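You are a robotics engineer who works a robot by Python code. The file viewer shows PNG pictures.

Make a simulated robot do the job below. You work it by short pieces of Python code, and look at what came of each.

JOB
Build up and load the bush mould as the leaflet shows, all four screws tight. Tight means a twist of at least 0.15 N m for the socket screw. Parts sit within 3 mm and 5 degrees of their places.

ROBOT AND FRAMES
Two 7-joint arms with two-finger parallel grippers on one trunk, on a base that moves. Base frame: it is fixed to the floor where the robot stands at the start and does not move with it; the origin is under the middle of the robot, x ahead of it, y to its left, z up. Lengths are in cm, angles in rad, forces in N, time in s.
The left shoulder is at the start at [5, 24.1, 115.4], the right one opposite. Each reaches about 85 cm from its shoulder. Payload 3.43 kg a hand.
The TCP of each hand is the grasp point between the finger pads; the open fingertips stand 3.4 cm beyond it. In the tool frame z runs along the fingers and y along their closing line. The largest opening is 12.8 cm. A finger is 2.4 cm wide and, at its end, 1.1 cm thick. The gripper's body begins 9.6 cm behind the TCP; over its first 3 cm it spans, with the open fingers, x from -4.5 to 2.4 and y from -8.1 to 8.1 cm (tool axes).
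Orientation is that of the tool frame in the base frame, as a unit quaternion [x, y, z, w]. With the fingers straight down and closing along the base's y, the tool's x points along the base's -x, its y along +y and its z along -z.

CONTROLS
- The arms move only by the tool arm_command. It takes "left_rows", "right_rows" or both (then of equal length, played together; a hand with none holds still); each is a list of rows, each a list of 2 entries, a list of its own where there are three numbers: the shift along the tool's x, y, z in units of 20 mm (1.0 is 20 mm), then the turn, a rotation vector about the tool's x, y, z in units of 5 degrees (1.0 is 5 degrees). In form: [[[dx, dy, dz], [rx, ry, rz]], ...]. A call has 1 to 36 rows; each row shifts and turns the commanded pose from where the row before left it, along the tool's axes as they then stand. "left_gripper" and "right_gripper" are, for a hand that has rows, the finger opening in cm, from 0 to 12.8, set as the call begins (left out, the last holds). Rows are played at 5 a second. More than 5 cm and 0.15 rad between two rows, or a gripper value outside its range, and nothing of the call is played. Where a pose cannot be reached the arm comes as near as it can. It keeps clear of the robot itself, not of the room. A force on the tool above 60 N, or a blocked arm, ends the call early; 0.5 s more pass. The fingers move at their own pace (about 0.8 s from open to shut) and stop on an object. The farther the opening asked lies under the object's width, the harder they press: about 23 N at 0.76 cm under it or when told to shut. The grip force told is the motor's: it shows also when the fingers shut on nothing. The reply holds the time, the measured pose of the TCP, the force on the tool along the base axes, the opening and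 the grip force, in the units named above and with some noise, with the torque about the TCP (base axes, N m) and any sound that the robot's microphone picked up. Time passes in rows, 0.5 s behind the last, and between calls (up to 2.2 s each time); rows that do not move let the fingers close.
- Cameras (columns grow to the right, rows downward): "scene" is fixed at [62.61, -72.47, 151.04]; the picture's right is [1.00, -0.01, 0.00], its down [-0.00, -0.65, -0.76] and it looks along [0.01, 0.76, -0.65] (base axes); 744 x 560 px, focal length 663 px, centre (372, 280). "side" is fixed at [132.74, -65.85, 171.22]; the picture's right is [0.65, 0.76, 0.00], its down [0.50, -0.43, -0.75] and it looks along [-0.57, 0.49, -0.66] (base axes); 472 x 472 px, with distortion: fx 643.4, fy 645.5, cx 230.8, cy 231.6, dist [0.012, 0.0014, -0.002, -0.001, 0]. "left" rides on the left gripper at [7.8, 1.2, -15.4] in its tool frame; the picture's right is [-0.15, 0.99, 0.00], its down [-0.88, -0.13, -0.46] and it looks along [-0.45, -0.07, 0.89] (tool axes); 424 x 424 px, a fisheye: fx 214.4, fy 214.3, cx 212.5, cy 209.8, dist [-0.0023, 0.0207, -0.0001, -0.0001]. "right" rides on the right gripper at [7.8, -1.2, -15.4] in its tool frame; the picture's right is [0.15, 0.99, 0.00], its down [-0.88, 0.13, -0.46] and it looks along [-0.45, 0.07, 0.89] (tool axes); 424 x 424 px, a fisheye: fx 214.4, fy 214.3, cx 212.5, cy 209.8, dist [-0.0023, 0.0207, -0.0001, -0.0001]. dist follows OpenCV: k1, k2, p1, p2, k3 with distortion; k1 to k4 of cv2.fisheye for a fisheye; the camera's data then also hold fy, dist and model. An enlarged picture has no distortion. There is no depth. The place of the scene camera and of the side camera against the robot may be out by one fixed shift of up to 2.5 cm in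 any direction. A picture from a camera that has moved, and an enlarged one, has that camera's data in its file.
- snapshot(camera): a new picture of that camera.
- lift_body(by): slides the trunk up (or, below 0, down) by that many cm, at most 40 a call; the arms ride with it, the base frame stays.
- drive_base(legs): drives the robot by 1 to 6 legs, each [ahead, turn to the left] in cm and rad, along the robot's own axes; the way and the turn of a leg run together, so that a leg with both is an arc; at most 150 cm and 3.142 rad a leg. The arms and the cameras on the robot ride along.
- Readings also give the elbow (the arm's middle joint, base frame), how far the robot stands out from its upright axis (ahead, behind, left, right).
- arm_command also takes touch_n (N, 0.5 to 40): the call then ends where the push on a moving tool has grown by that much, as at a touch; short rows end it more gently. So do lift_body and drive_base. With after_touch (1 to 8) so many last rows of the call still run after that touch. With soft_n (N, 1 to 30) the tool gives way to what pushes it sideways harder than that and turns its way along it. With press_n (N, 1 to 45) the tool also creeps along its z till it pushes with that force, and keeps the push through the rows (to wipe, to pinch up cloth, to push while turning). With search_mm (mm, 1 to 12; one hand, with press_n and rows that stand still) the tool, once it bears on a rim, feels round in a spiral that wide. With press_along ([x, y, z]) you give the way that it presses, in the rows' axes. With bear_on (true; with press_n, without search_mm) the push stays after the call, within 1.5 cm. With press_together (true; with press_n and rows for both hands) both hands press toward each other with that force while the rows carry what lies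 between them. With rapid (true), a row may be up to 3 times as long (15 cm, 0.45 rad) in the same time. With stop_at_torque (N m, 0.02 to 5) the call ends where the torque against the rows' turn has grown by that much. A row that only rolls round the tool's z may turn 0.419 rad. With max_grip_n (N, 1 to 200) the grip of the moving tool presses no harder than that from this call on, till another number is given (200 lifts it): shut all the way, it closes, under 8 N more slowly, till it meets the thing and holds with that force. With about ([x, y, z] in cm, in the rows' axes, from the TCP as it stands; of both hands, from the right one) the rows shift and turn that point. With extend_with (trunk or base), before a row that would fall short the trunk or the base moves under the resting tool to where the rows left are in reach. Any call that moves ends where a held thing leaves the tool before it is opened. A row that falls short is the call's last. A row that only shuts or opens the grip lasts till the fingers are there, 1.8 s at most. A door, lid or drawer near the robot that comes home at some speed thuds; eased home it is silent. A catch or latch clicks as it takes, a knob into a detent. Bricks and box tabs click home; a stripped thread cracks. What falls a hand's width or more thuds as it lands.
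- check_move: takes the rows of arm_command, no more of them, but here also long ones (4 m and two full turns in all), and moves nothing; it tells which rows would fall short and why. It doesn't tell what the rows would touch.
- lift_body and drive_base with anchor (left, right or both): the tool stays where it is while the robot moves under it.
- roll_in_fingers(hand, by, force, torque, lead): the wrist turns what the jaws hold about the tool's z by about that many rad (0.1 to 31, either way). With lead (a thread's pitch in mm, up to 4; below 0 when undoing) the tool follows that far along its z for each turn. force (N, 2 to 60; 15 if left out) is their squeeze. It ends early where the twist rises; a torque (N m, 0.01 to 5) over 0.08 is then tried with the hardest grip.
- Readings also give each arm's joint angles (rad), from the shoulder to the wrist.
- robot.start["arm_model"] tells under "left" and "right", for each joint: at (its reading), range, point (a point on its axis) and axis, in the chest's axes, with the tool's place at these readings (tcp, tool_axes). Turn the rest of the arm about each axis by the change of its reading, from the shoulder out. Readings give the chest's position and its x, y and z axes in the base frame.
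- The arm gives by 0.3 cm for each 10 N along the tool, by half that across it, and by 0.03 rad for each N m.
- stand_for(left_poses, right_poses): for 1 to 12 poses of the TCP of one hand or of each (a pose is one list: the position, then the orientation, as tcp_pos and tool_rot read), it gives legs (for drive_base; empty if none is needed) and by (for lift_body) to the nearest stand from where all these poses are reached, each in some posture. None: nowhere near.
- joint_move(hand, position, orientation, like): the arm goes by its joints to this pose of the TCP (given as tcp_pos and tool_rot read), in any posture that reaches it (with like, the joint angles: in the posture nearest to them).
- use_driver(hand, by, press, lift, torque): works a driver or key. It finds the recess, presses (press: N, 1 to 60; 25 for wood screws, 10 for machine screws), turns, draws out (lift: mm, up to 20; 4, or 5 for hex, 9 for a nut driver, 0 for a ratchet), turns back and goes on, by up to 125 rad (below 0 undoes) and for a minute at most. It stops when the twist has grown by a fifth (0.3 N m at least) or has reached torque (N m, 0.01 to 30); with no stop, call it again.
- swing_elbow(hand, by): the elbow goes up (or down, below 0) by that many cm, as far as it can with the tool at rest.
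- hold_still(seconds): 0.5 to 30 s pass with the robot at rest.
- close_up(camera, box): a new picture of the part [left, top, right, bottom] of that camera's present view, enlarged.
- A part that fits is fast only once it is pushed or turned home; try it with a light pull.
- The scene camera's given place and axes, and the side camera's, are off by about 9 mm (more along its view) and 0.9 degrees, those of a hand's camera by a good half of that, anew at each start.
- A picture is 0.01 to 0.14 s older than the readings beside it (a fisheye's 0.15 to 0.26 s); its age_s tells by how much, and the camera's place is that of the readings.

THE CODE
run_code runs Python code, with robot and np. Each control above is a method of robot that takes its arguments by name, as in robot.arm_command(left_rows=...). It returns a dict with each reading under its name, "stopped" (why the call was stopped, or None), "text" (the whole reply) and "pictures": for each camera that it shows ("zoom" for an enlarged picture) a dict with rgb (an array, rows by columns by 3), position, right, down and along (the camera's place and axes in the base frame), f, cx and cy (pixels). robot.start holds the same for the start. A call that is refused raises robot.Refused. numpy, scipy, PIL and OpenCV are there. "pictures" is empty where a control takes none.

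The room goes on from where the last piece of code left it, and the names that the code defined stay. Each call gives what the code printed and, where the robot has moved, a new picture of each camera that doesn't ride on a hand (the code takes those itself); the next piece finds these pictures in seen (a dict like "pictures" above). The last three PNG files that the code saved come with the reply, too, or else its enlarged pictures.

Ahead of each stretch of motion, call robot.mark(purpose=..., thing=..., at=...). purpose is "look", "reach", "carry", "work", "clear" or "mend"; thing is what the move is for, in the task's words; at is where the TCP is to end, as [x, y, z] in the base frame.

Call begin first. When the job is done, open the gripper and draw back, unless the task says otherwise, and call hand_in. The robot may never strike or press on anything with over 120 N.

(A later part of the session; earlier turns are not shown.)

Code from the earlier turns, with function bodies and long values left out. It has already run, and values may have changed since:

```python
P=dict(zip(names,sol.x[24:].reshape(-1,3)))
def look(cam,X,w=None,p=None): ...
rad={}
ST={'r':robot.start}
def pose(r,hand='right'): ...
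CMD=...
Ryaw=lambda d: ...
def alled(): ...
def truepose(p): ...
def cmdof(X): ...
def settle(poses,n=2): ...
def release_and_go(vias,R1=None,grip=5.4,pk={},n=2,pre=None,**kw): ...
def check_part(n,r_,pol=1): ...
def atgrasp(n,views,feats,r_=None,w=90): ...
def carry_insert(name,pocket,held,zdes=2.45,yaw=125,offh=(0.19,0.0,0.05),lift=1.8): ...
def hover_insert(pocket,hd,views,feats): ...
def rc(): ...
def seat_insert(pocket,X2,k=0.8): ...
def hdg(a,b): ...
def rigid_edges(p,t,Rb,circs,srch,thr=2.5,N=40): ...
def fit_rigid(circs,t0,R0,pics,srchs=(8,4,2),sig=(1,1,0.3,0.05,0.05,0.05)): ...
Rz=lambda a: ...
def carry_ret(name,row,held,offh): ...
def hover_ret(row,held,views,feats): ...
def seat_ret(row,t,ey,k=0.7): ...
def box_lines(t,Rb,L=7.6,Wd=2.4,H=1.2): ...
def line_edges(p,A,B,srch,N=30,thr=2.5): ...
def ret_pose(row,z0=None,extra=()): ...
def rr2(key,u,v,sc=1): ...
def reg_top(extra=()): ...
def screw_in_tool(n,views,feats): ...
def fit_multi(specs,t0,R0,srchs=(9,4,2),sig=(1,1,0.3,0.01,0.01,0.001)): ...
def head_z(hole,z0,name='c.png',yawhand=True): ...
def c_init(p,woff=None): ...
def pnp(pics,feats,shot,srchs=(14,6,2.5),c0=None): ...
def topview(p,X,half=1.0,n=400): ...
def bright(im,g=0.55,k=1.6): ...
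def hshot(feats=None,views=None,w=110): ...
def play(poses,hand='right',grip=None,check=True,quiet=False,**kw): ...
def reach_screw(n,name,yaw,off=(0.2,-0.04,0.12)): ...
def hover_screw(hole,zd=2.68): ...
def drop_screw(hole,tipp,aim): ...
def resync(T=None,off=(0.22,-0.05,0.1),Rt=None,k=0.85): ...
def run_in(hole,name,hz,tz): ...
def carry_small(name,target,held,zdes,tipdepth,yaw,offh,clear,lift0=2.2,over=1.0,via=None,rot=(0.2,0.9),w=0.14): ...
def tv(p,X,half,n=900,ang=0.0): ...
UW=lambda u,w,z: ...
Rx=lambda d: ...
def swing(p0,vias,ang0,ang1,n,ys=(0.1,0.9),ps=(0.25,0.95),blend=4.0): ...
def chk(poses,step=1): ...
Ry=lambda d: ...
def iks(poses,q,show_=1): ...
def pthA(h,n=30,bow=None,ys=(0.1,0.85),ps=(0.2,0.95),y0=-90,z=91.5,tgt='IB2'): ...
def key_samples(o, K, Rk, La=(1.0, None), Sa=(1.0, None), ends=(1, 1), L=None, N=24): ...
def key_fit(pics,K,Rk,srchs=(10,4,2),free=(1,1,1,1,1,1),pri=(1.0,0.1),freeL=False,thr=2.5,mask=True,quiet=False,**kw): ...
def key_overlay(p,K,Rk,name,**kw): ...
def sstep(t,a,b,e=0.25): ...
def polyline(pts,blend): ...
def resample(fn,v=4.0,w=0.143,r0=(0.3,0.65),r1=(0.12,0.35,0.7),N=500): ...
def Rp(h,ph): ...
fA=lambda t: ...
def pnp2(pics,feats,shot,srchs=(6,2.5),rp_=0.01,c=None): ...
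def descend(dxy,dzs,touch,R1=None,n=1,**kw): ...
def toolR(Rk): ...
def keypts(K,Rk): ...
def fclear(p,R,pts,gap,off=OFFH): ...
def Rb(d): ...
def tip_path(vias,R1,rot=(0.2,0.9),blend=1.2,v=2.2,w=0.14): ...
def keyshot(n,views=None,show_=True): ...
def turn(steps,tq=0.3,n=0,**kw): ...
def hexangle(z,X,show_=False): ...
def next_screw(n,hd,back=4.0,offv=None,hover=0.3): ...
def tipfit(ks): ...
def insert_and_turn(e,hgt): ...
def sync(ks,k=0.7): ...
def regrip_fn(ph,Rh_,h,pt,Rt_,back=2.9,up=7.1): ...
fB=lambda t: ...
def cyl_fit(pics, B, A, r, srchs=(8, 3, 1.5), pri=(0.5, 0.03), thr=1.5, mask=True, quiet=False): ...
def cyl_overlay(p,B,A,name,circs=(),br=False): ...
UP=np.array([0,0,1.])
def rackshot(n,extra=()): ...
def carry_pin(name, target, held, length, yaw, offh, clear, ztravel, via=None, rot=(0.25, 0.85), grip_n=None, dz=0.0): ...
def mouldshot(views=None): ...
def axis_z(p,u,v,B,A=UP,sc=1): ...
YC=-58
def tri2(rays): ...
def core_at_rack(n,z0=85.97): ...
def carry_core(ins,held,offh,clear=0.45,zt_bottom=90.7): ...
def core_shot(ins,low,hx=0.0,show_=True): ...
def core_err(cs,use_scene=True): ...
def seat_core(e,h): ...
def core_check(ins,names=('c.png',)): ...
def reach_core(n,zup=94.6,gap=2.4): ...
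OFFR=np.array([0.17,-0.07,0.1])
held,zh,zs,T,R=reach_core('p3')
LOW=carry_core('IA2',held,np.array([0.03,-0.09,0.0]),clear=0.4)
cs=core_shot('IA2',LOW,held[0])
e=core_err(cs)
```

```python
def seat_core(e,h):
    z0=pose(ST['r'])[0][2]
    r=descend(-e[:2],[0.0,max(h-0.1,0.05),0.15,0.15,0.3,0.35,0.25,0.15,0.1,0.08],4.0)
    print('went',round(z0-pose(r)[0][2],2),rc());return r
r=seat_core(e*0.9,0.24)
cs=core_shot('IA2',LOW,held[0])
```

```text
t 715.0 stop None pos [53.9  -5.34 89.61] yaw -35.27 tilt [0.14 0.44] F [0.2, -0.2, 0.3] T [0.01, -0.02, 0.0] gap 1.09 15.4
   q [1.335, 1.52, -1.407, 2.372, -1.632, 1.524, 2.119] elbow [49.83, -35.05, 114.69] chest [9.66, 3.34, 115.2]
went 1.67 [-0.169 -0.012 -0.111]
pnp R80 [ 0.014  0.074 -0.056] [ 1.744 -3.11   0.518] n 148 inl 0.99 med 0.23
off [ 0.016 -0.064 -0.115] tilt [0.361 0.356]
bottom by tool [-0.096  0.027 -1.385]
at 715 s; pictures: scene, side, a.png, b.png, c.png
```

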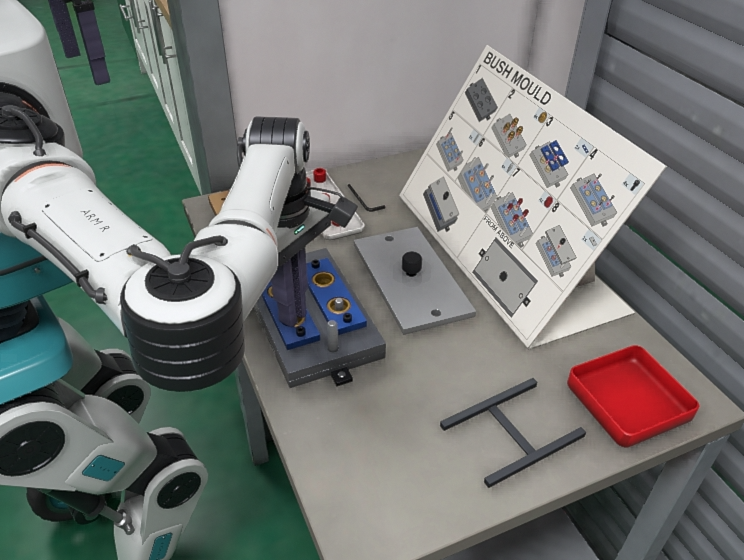

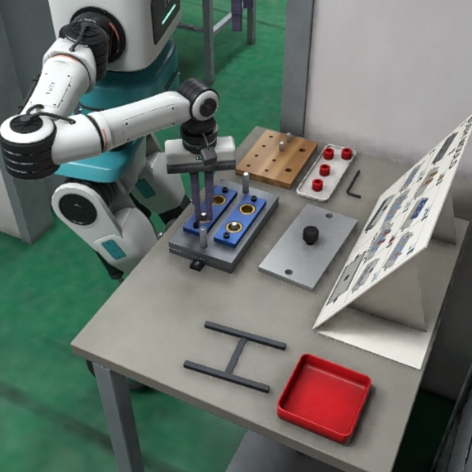

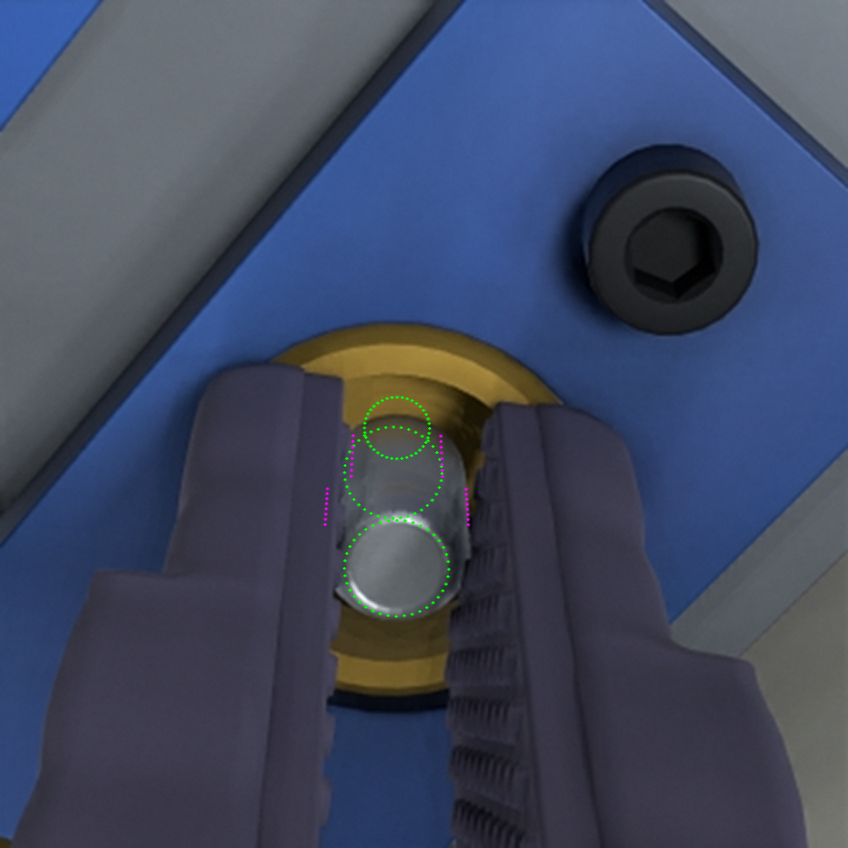

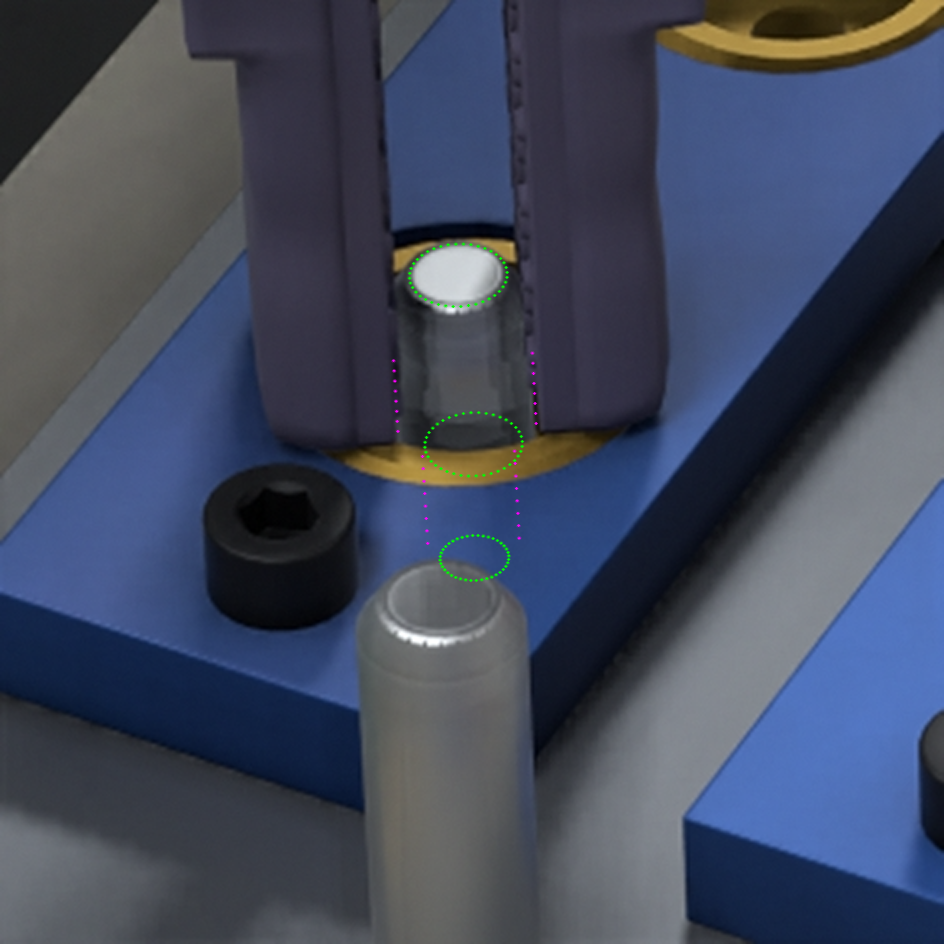

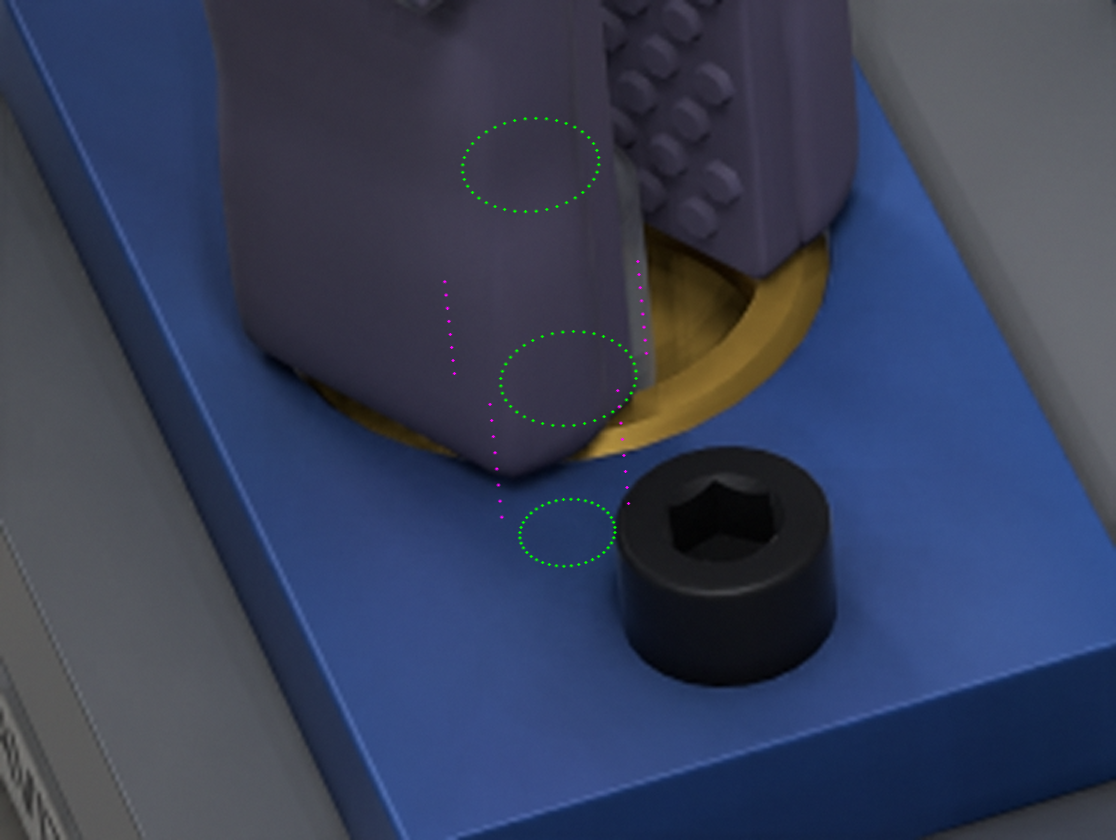

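```python
OFFR=np.array([0.22,-0.05,0.06])
held,zh,zs,T,R=reach_core('p2')
zz=core_check('IA2')
```

```text
t 719.0 stop None pos [44.73 25.63 88.55] yaw -35.38 tilt [0.18 0.18] F [0.3, 0.2, -0.3] T [-0.03, 0.01, 0.01] gap 2.4 0.0
   q [1.461, 0.349, -1.531, 1.766, -1.677, 1.59, 2.683] elbow [57.18, -1.82, 111.57] chest [9.83, 3.39, 114.9]
[-0.055 -0.009  0.01 ]
pnp R81 [-0.066 -0.157  0.027] [-0.074 -0.223  0.295] n 48 inl 1.0 med 0.09
locate p2 [45.02 25.54 86.02] n 28 inl 0.75 med 0.61
off [ 0.245 -0.064  0.055] pin in tool [0.013 0.052 2.574] by table [-0.027  0.021  2.677]
at 719 s; pictures: scene, side, a.png, b.png, c.png
```

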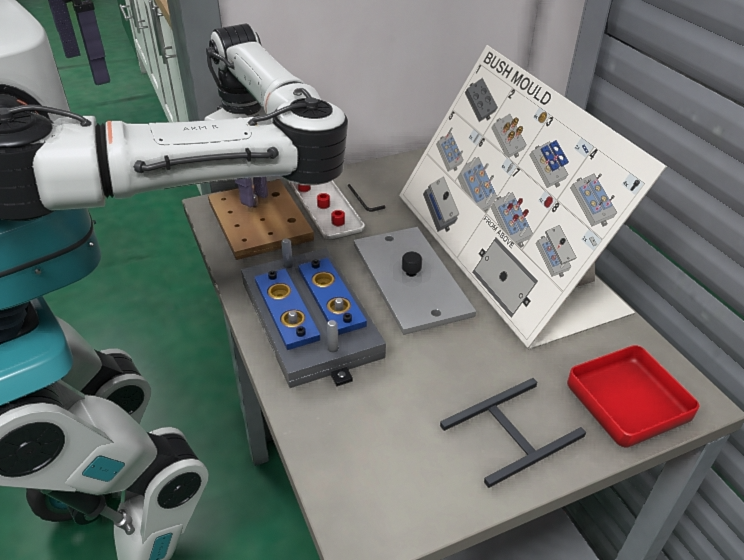

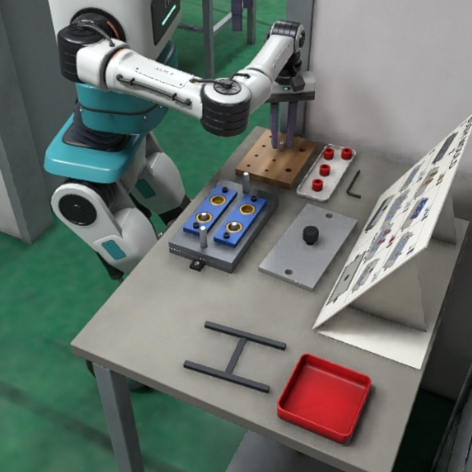

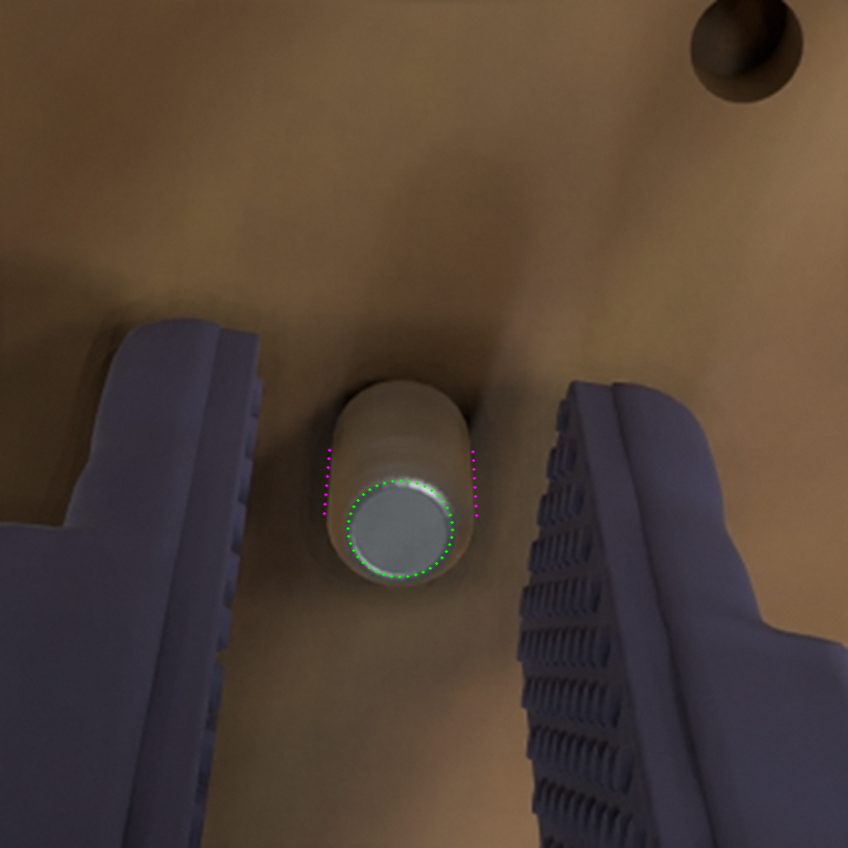

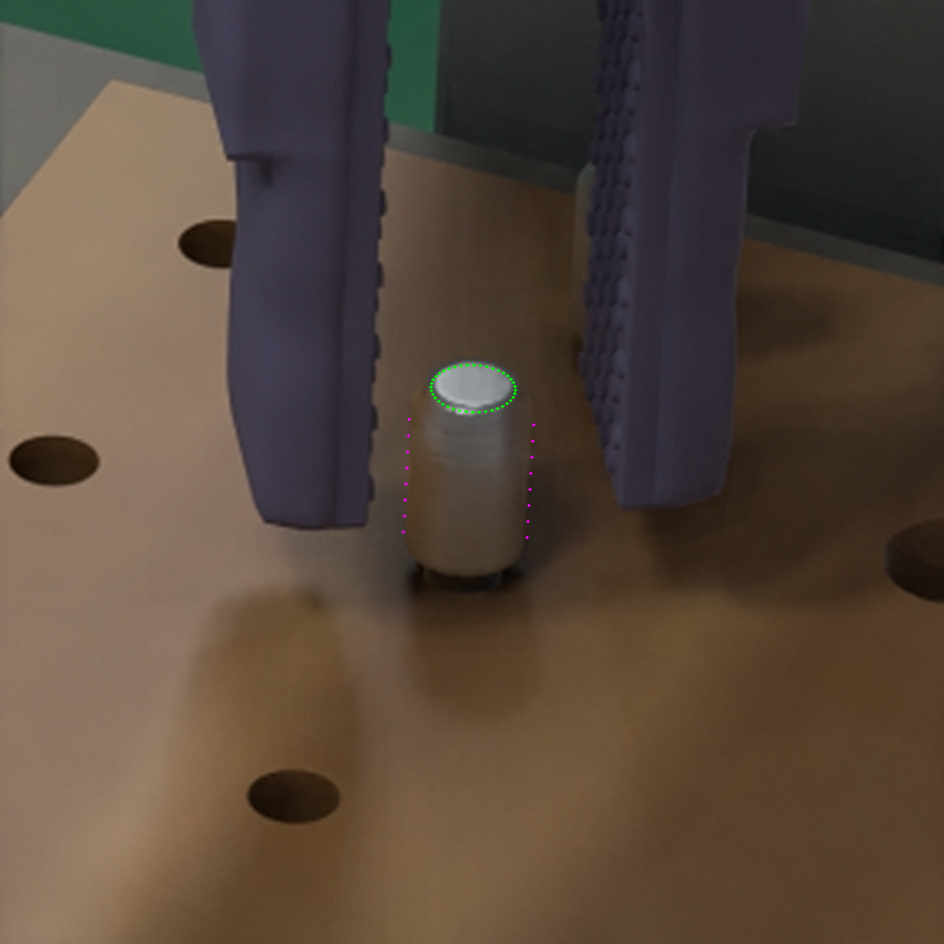

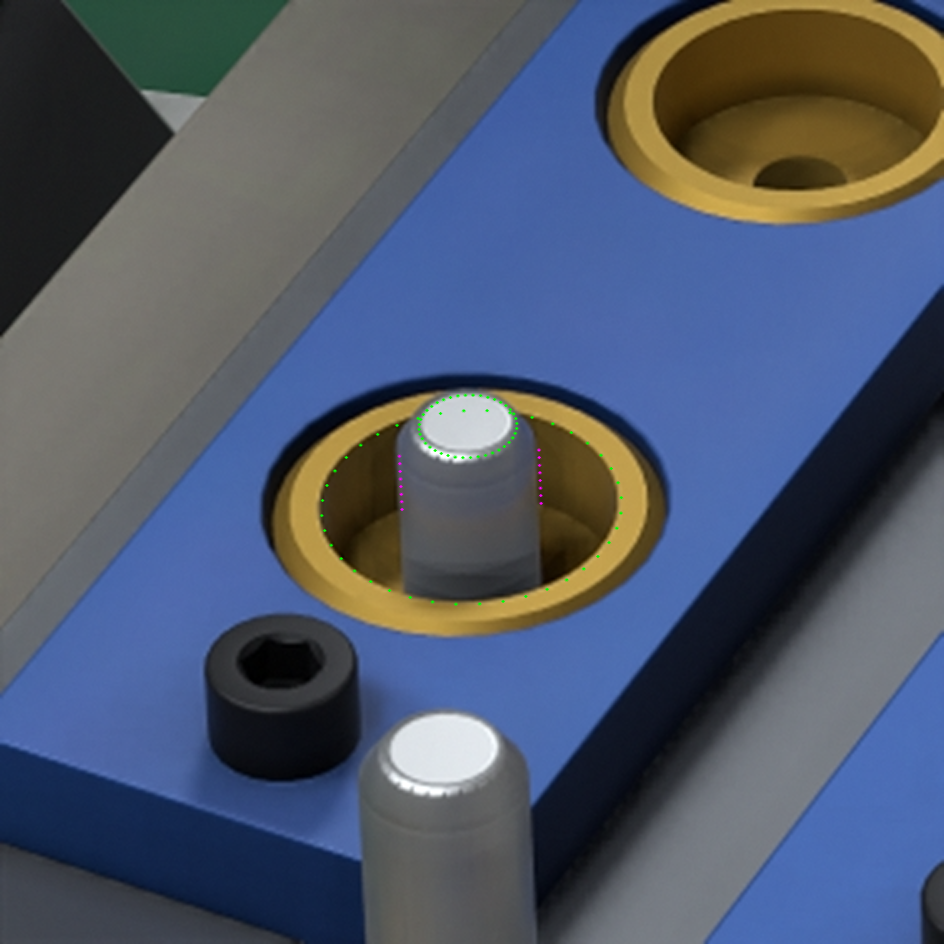

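```python
LOW=carry_core('IB1',held,np.array([0.08,-0.04,-0.08]),clear=0.35)
cs=core_shot('IB1',LOW,held[0]);e=core_err(cs,use_scene=False)
```

```text
t 723.0 stop None pos [57.85  2.84 91.49] yaw -35.17 tilt [0.07 0.22] F [0.2, 0.7, -0.1] T [0.01, -0.02, -0.01] gap 1.08 13.4
   q [1.408, 1.194, -1.393, 2.119, -1.609, 1.62, 2.187] elbow [55.76, -27.44, 113.48] chest [9.71, 3.35, 115.26]
14 [-0.07  -0.192  0.022]
pnp R82 [ 0.05  -0.034  0.023] [ 3.482 -2.796 -2.261] n 186 inl 0.96 med 0.24
off [ 0.117 -0.263  0.005] tilt [0.375 0.348]
bottom by tool [ 0.075 -0.188  0.436]
cyl d [ 0.001 -0.08 ] lean [-0.36 -0.34] [(24, 0.83, -0.62), (19, 1.0, -0.03)]
err [ 0.076 -0.269  0.436]
at 723 s; pictures: scene, side, a.png, b.png, c.png
```

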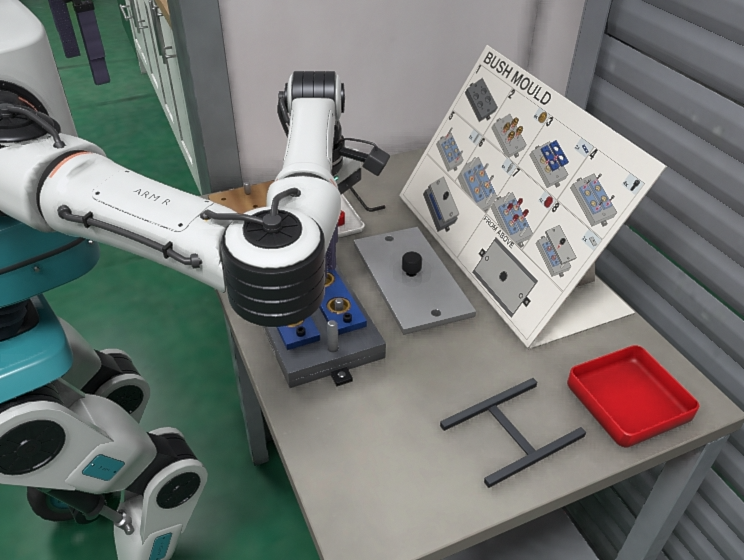

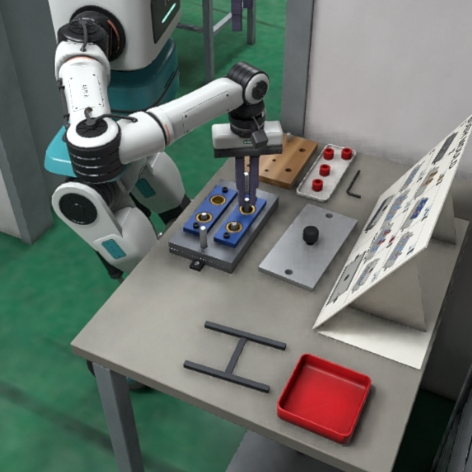

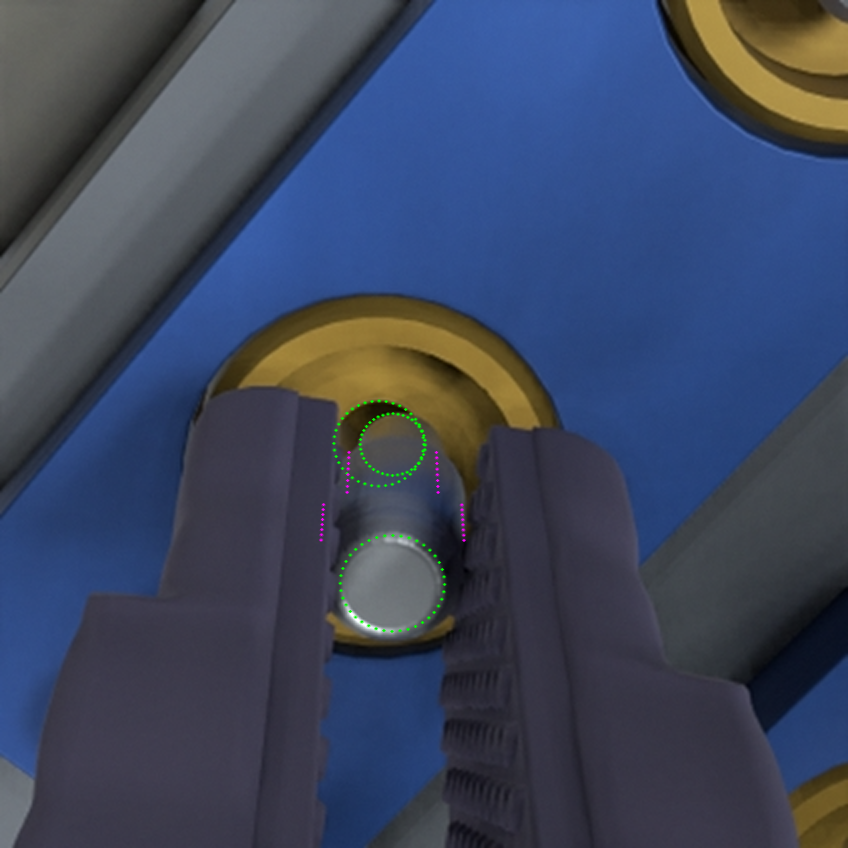

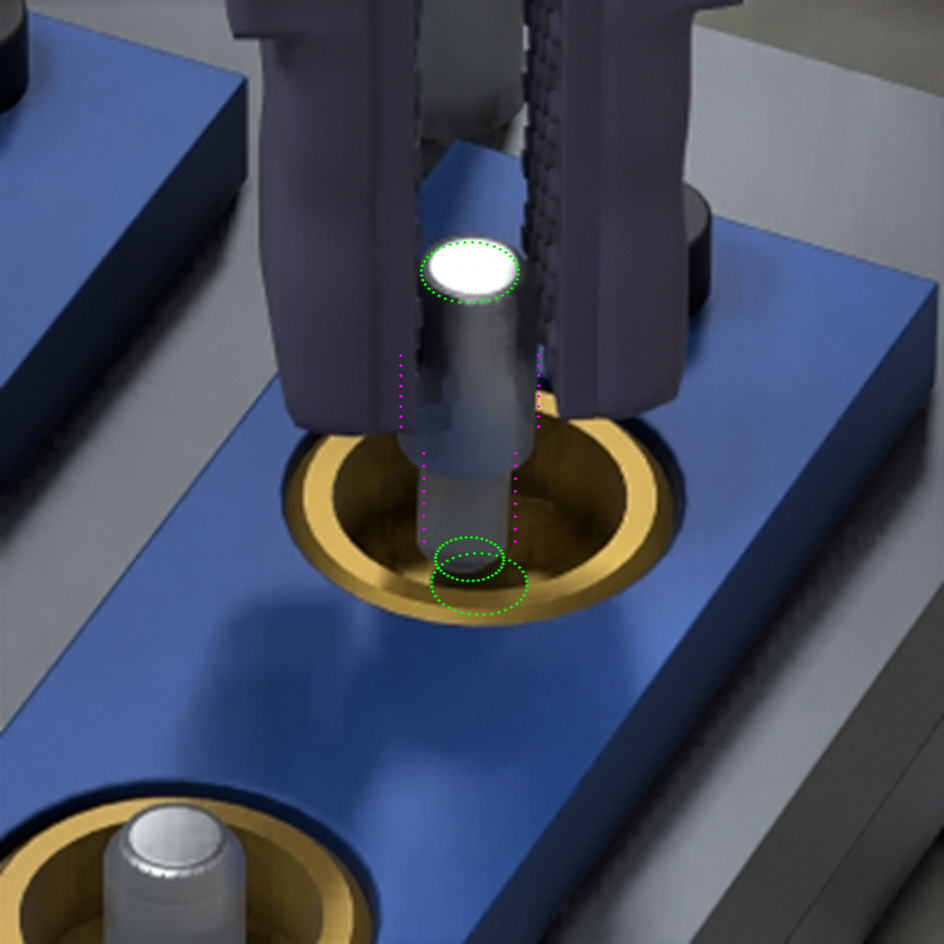

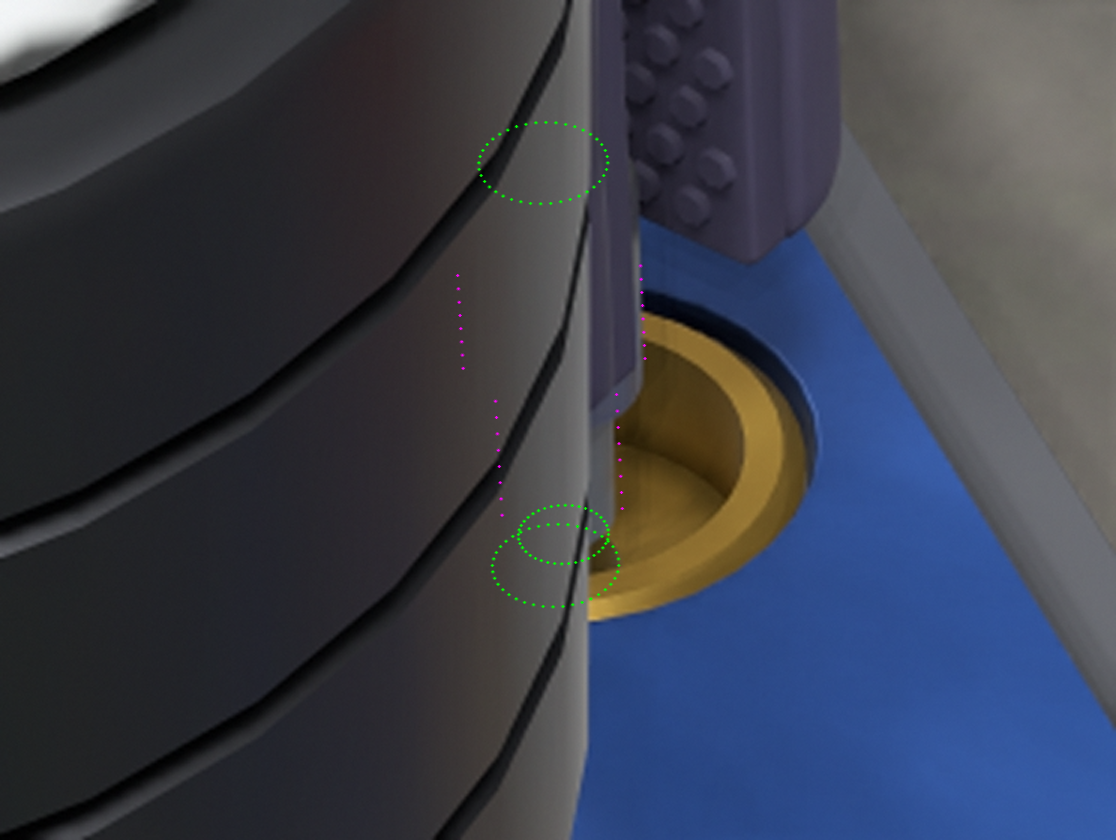

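```python
r=descend(np.array([-0.02,0.18]),[0.1,0.12],4.0,n=1);print(rc())
cs=core_shot('IB1',LOW,held[0]-0.02);e=core_err(cs,use_scene=False)
if np.linalg.norm(e[:2])<0.12:
    r=seat_core(e*0.7,e[2]+0.06);cs=core_shot('IB1',LOW,held[0])
```

```text
t 723.8 stop None pos [57.91  3.11 91.26] yaw -35.28 tilt [0.07 0.22] F [-0.3, 0.5, -0.5] T [0.02, 0.0, -0.01] gap 1.08 13.6
   q [1.405, 1.183, -1.396, 2.114, -1.616, 1.614, 2.19] elbow [56.1, -27.04, 113.2] chest [9.72, 3.35, 115.26]
[ 0.01  -0.102  0.012]
pnp R83 [ 0.049  0.065 -0.038] [ 1.268 -0.843 -1.98 ] n 166 inl 0.95 med 0.24
off [ 0.133 -0.185 -0.008] tilt [0.301 0.311]
bottom by tool [0.047 0.078 0.202]
cyl d [ 0.095 -0.142] lean [-0.28 -0.29] [(23, 0.74, -0.51), (8, 0.75, -0.35)]
err [ 0.143 -0.064  0.202]
at 724 s; pictures: scene, side, a.png, b.png, c.png
```

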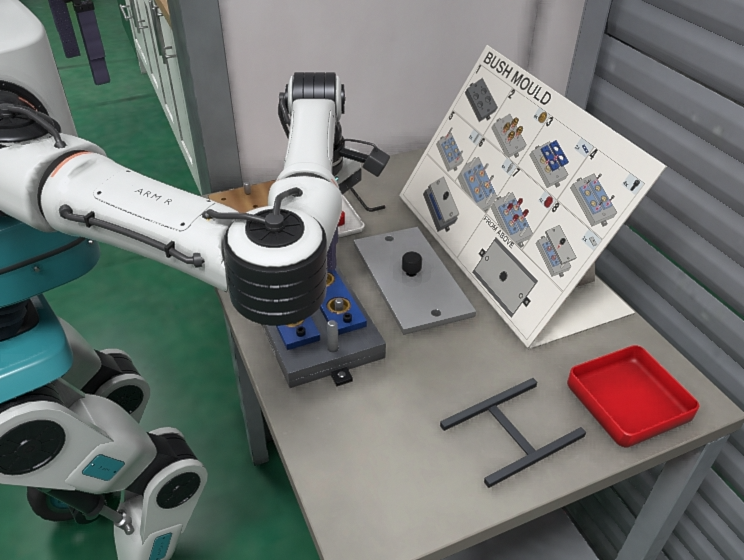

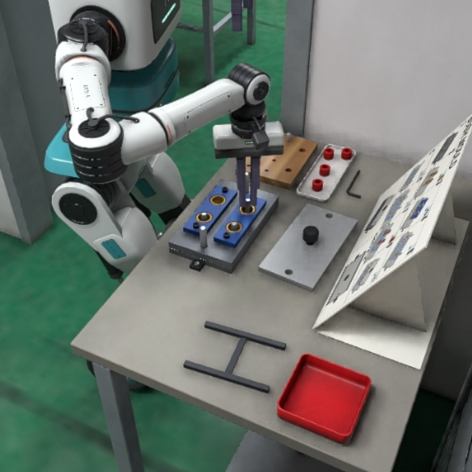

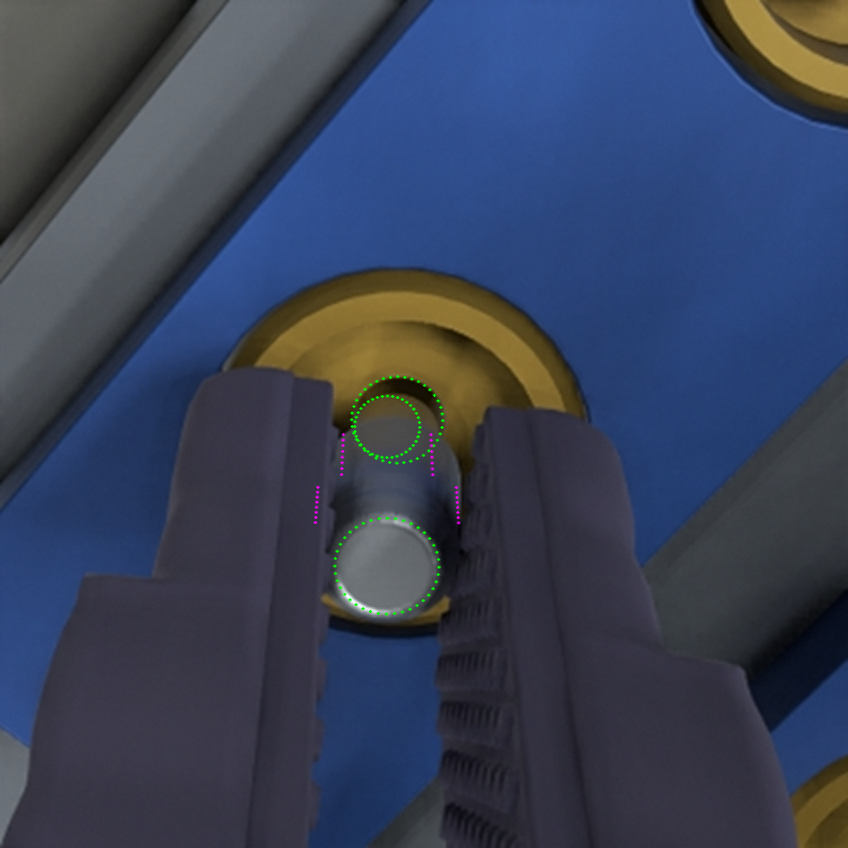

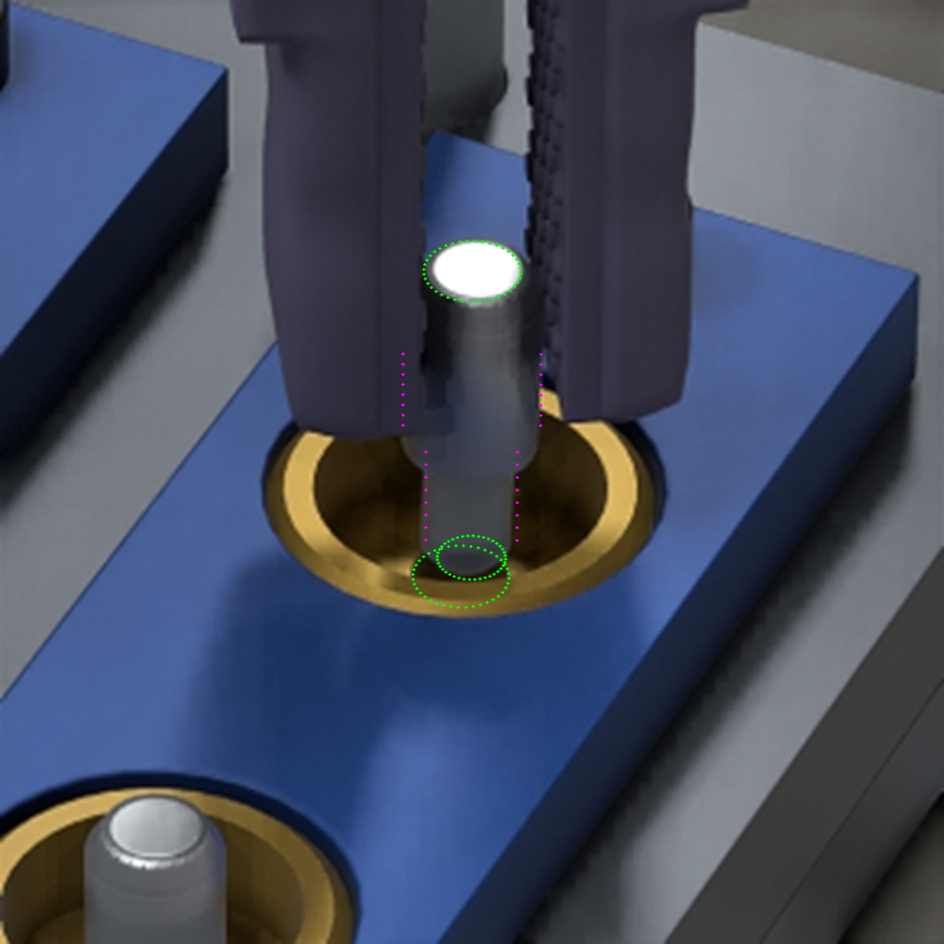

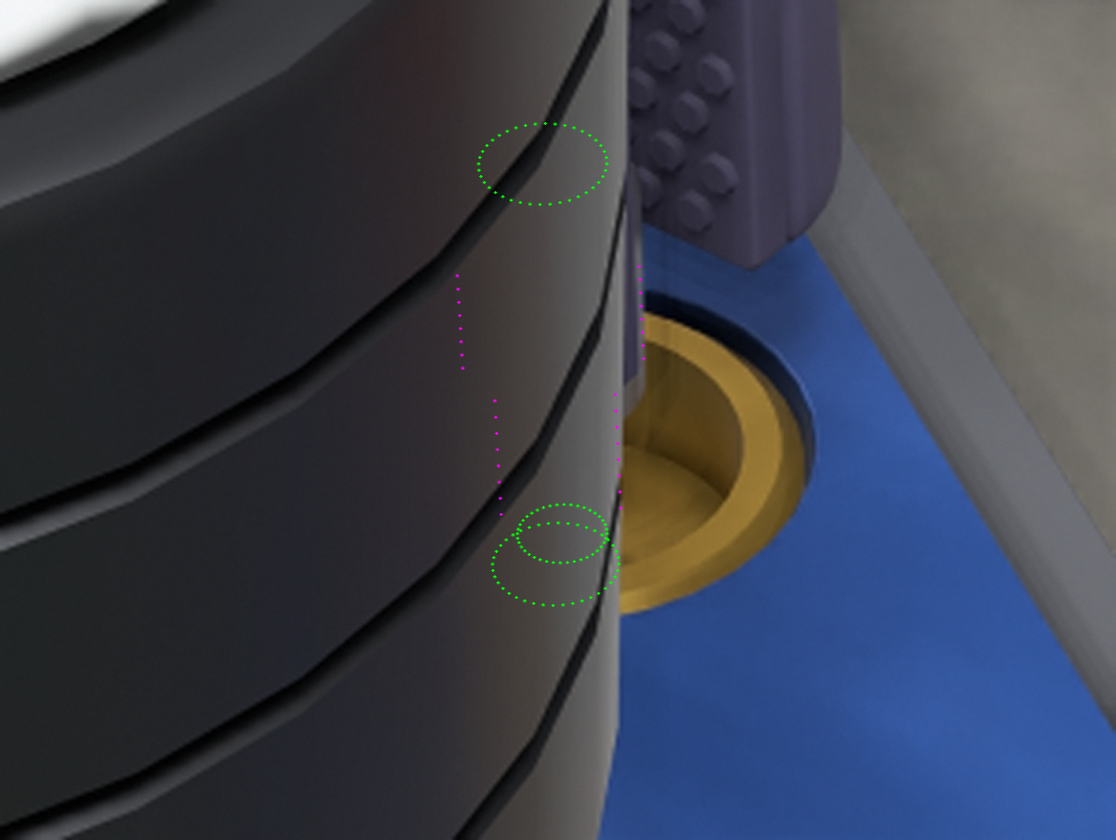

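```python
def core_err(cs,use_scene=True):
    zs,zc,zh=cs['zs'],cs['zc'],cs['zh'];zs['rng']=[(0.35,1.05,0.40)];zc['rng']=[(0.35,0.8,0.40)];zh['rng']=[(0.3,0.6,0.40)]
    B,A=cyl_fit([zs,zh]+([zc] if use_scene else []),cs['B'],cs['A'],0.4,srchs=(7,2.5),pri=(0.05 if use_scene else 0.006,0.004),thr=1.0)
    d=B-cs['B']
    if not use_scene: y=cs['R'][:,1];d=y*(d@y)
    e=cs['B']+d-cs['F'];print('err',e);return e
r=seat_core(np.array([0.02,0.045,0]),0.25);cs=core_shot('IB1',LOW,held[0])
```

```text
t 726.5 stop stopped in row 11 (right hand): the force on the tool changed by as much as was asked; the commanded pose now lies on the row's line, as far along as the tool got pos [57.89  3.1  89.55] yaw -35.28 tilt [0.07 0.22] F [0.2, -0.6, 0.3] T [0.02, 0.02, -0.02] gap 1.08 13.5
   q [1.37, 1.185, -1.412, 2.114, -1.651, 1.581, 2.189] elbow [55.98, -27.17, 112.67] chest [9.71, 3.34, 115.25]
went 1.71 [ 0.01  -0.067 -0.018]
pnp R84 [-0.    -0.005 -0.073] [ 2.665 -0.525 -1.103] n 164 inl 0.93 med 0.23
off [ 0.145 -0.159  0.112] tilt [0.297 0.322]
bottom by tool [ 0.055  0.049 -1.358]
at 727 s; pictures: scene, side, a.png, b.png, c.png
```

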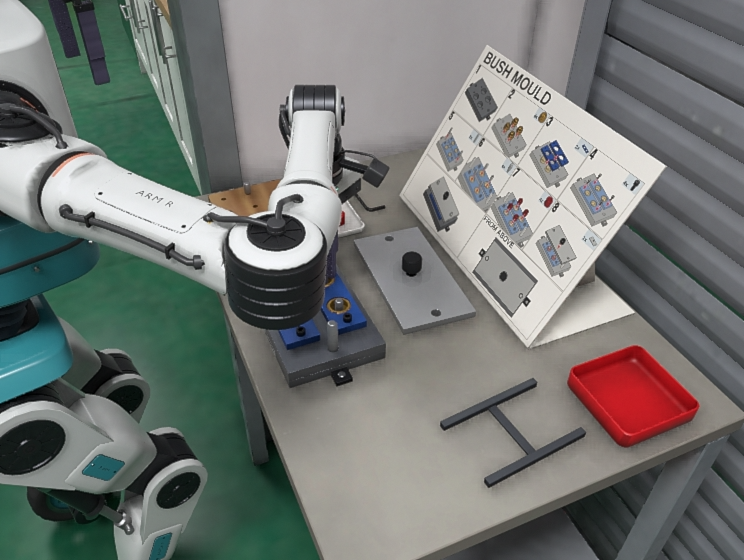

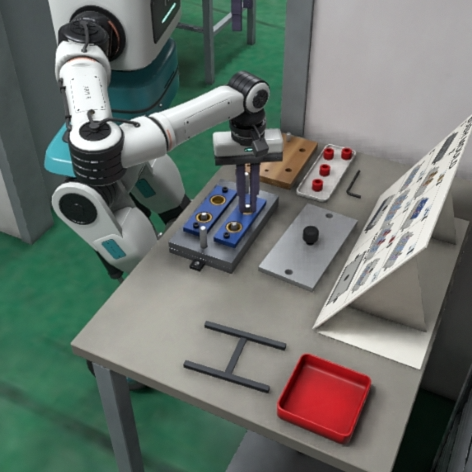

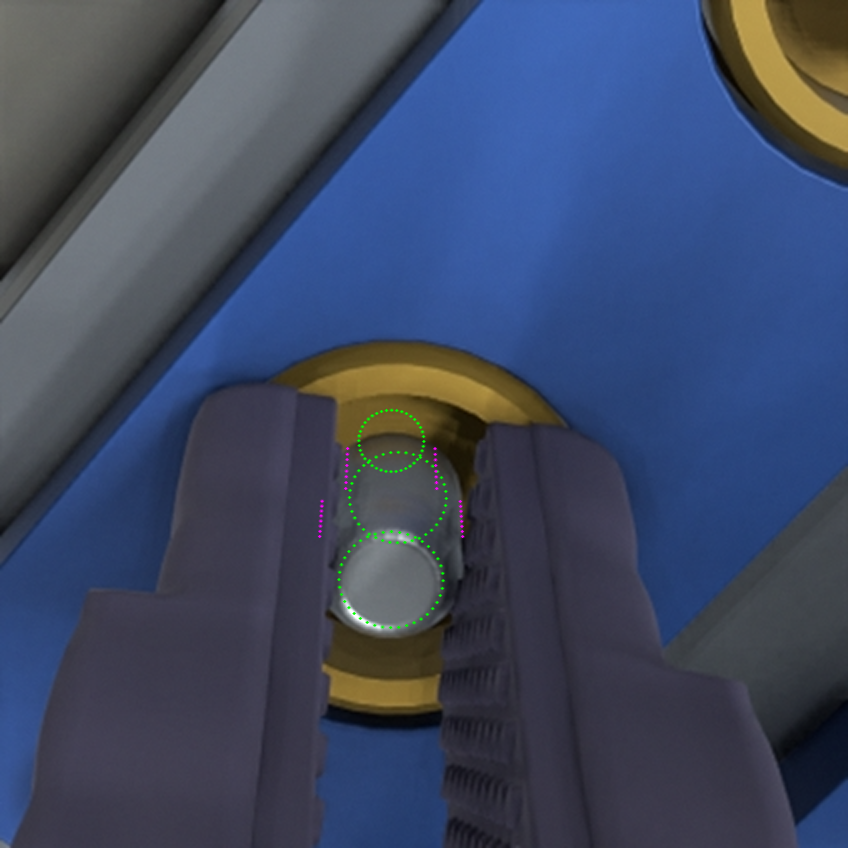

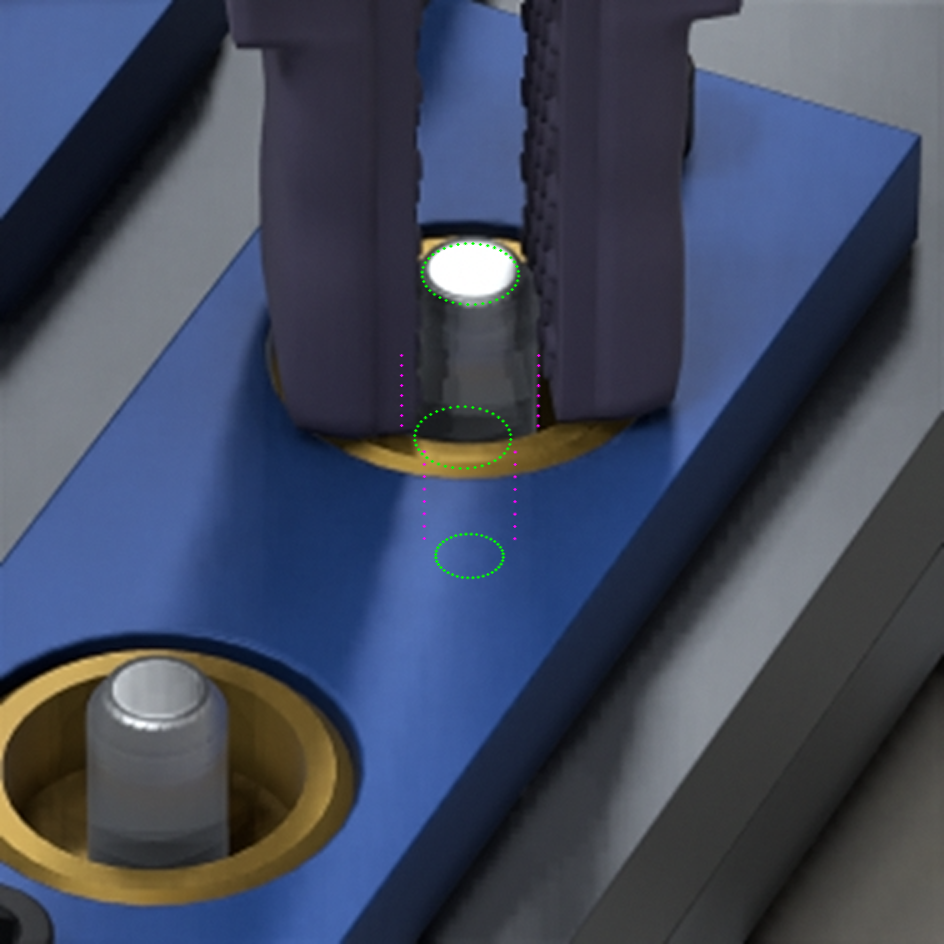

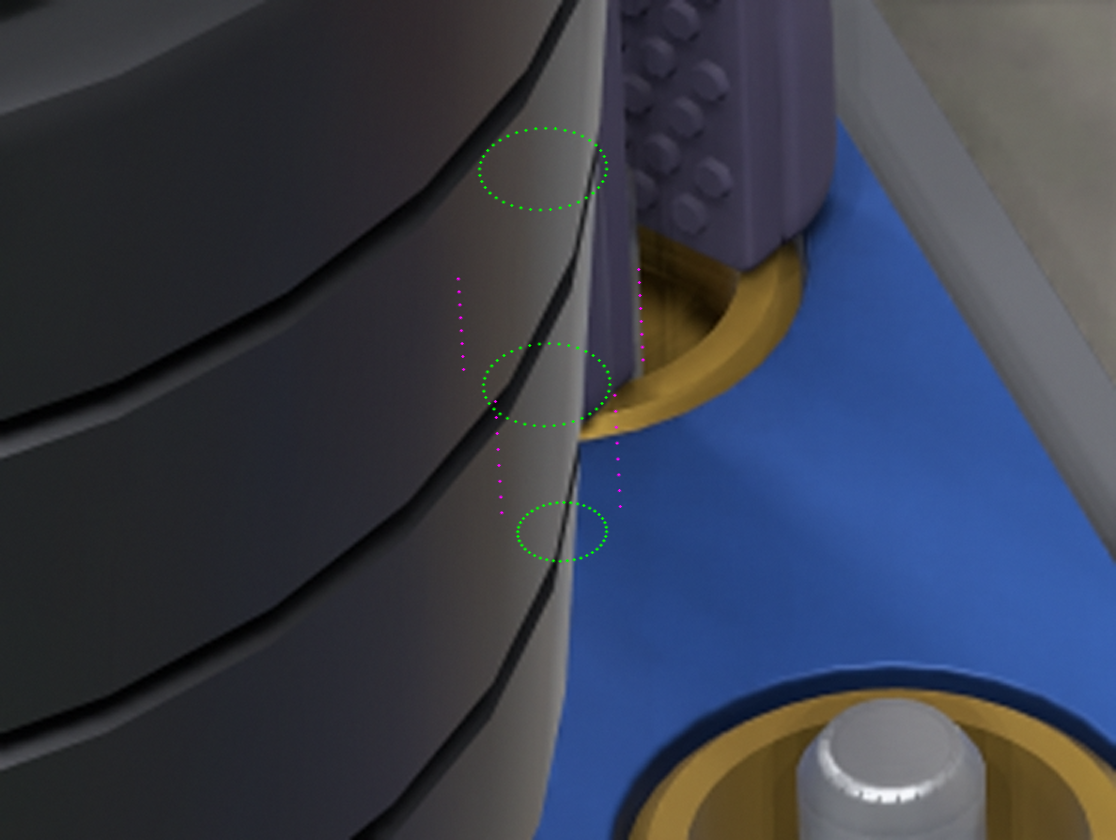

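```python
held,zh,zs,T,R=reach_core('p1')
zz=core_check('IB1')
```

```text
t 730.1 stop None pos [43.15 29.89 88.6 ] yaw -35.28 tilt [0.07 0.22] F [-0.4, -0.5, -0.6] T [-0.02, 0.02, -0.01] gap 2.4 0.0
   q [1.443, 0.206, -1.506, 1.613, -1.698, 1.611, 2.669] elbow [55.12, 2.5, 111.06] chest [9.77, 3.39, 114.89]
[0.11  0.167 0.06 ]
pnp R85 [ 0.136 -0.087  0.01 ] [ 0.021  0.087 -0.066] n 48 inl 1.0 med 0.07
locate p1 [43.181 29.634 86.02 ] n 29 inl 0.59 med 0.81
off [0.443 0.029 0.245] pin in tool [-0.179  0.289  2.763] by table [-0.137  0.211  2.891]
at 730 s; pictures: scene, side, a.png, b.png, c.png
```

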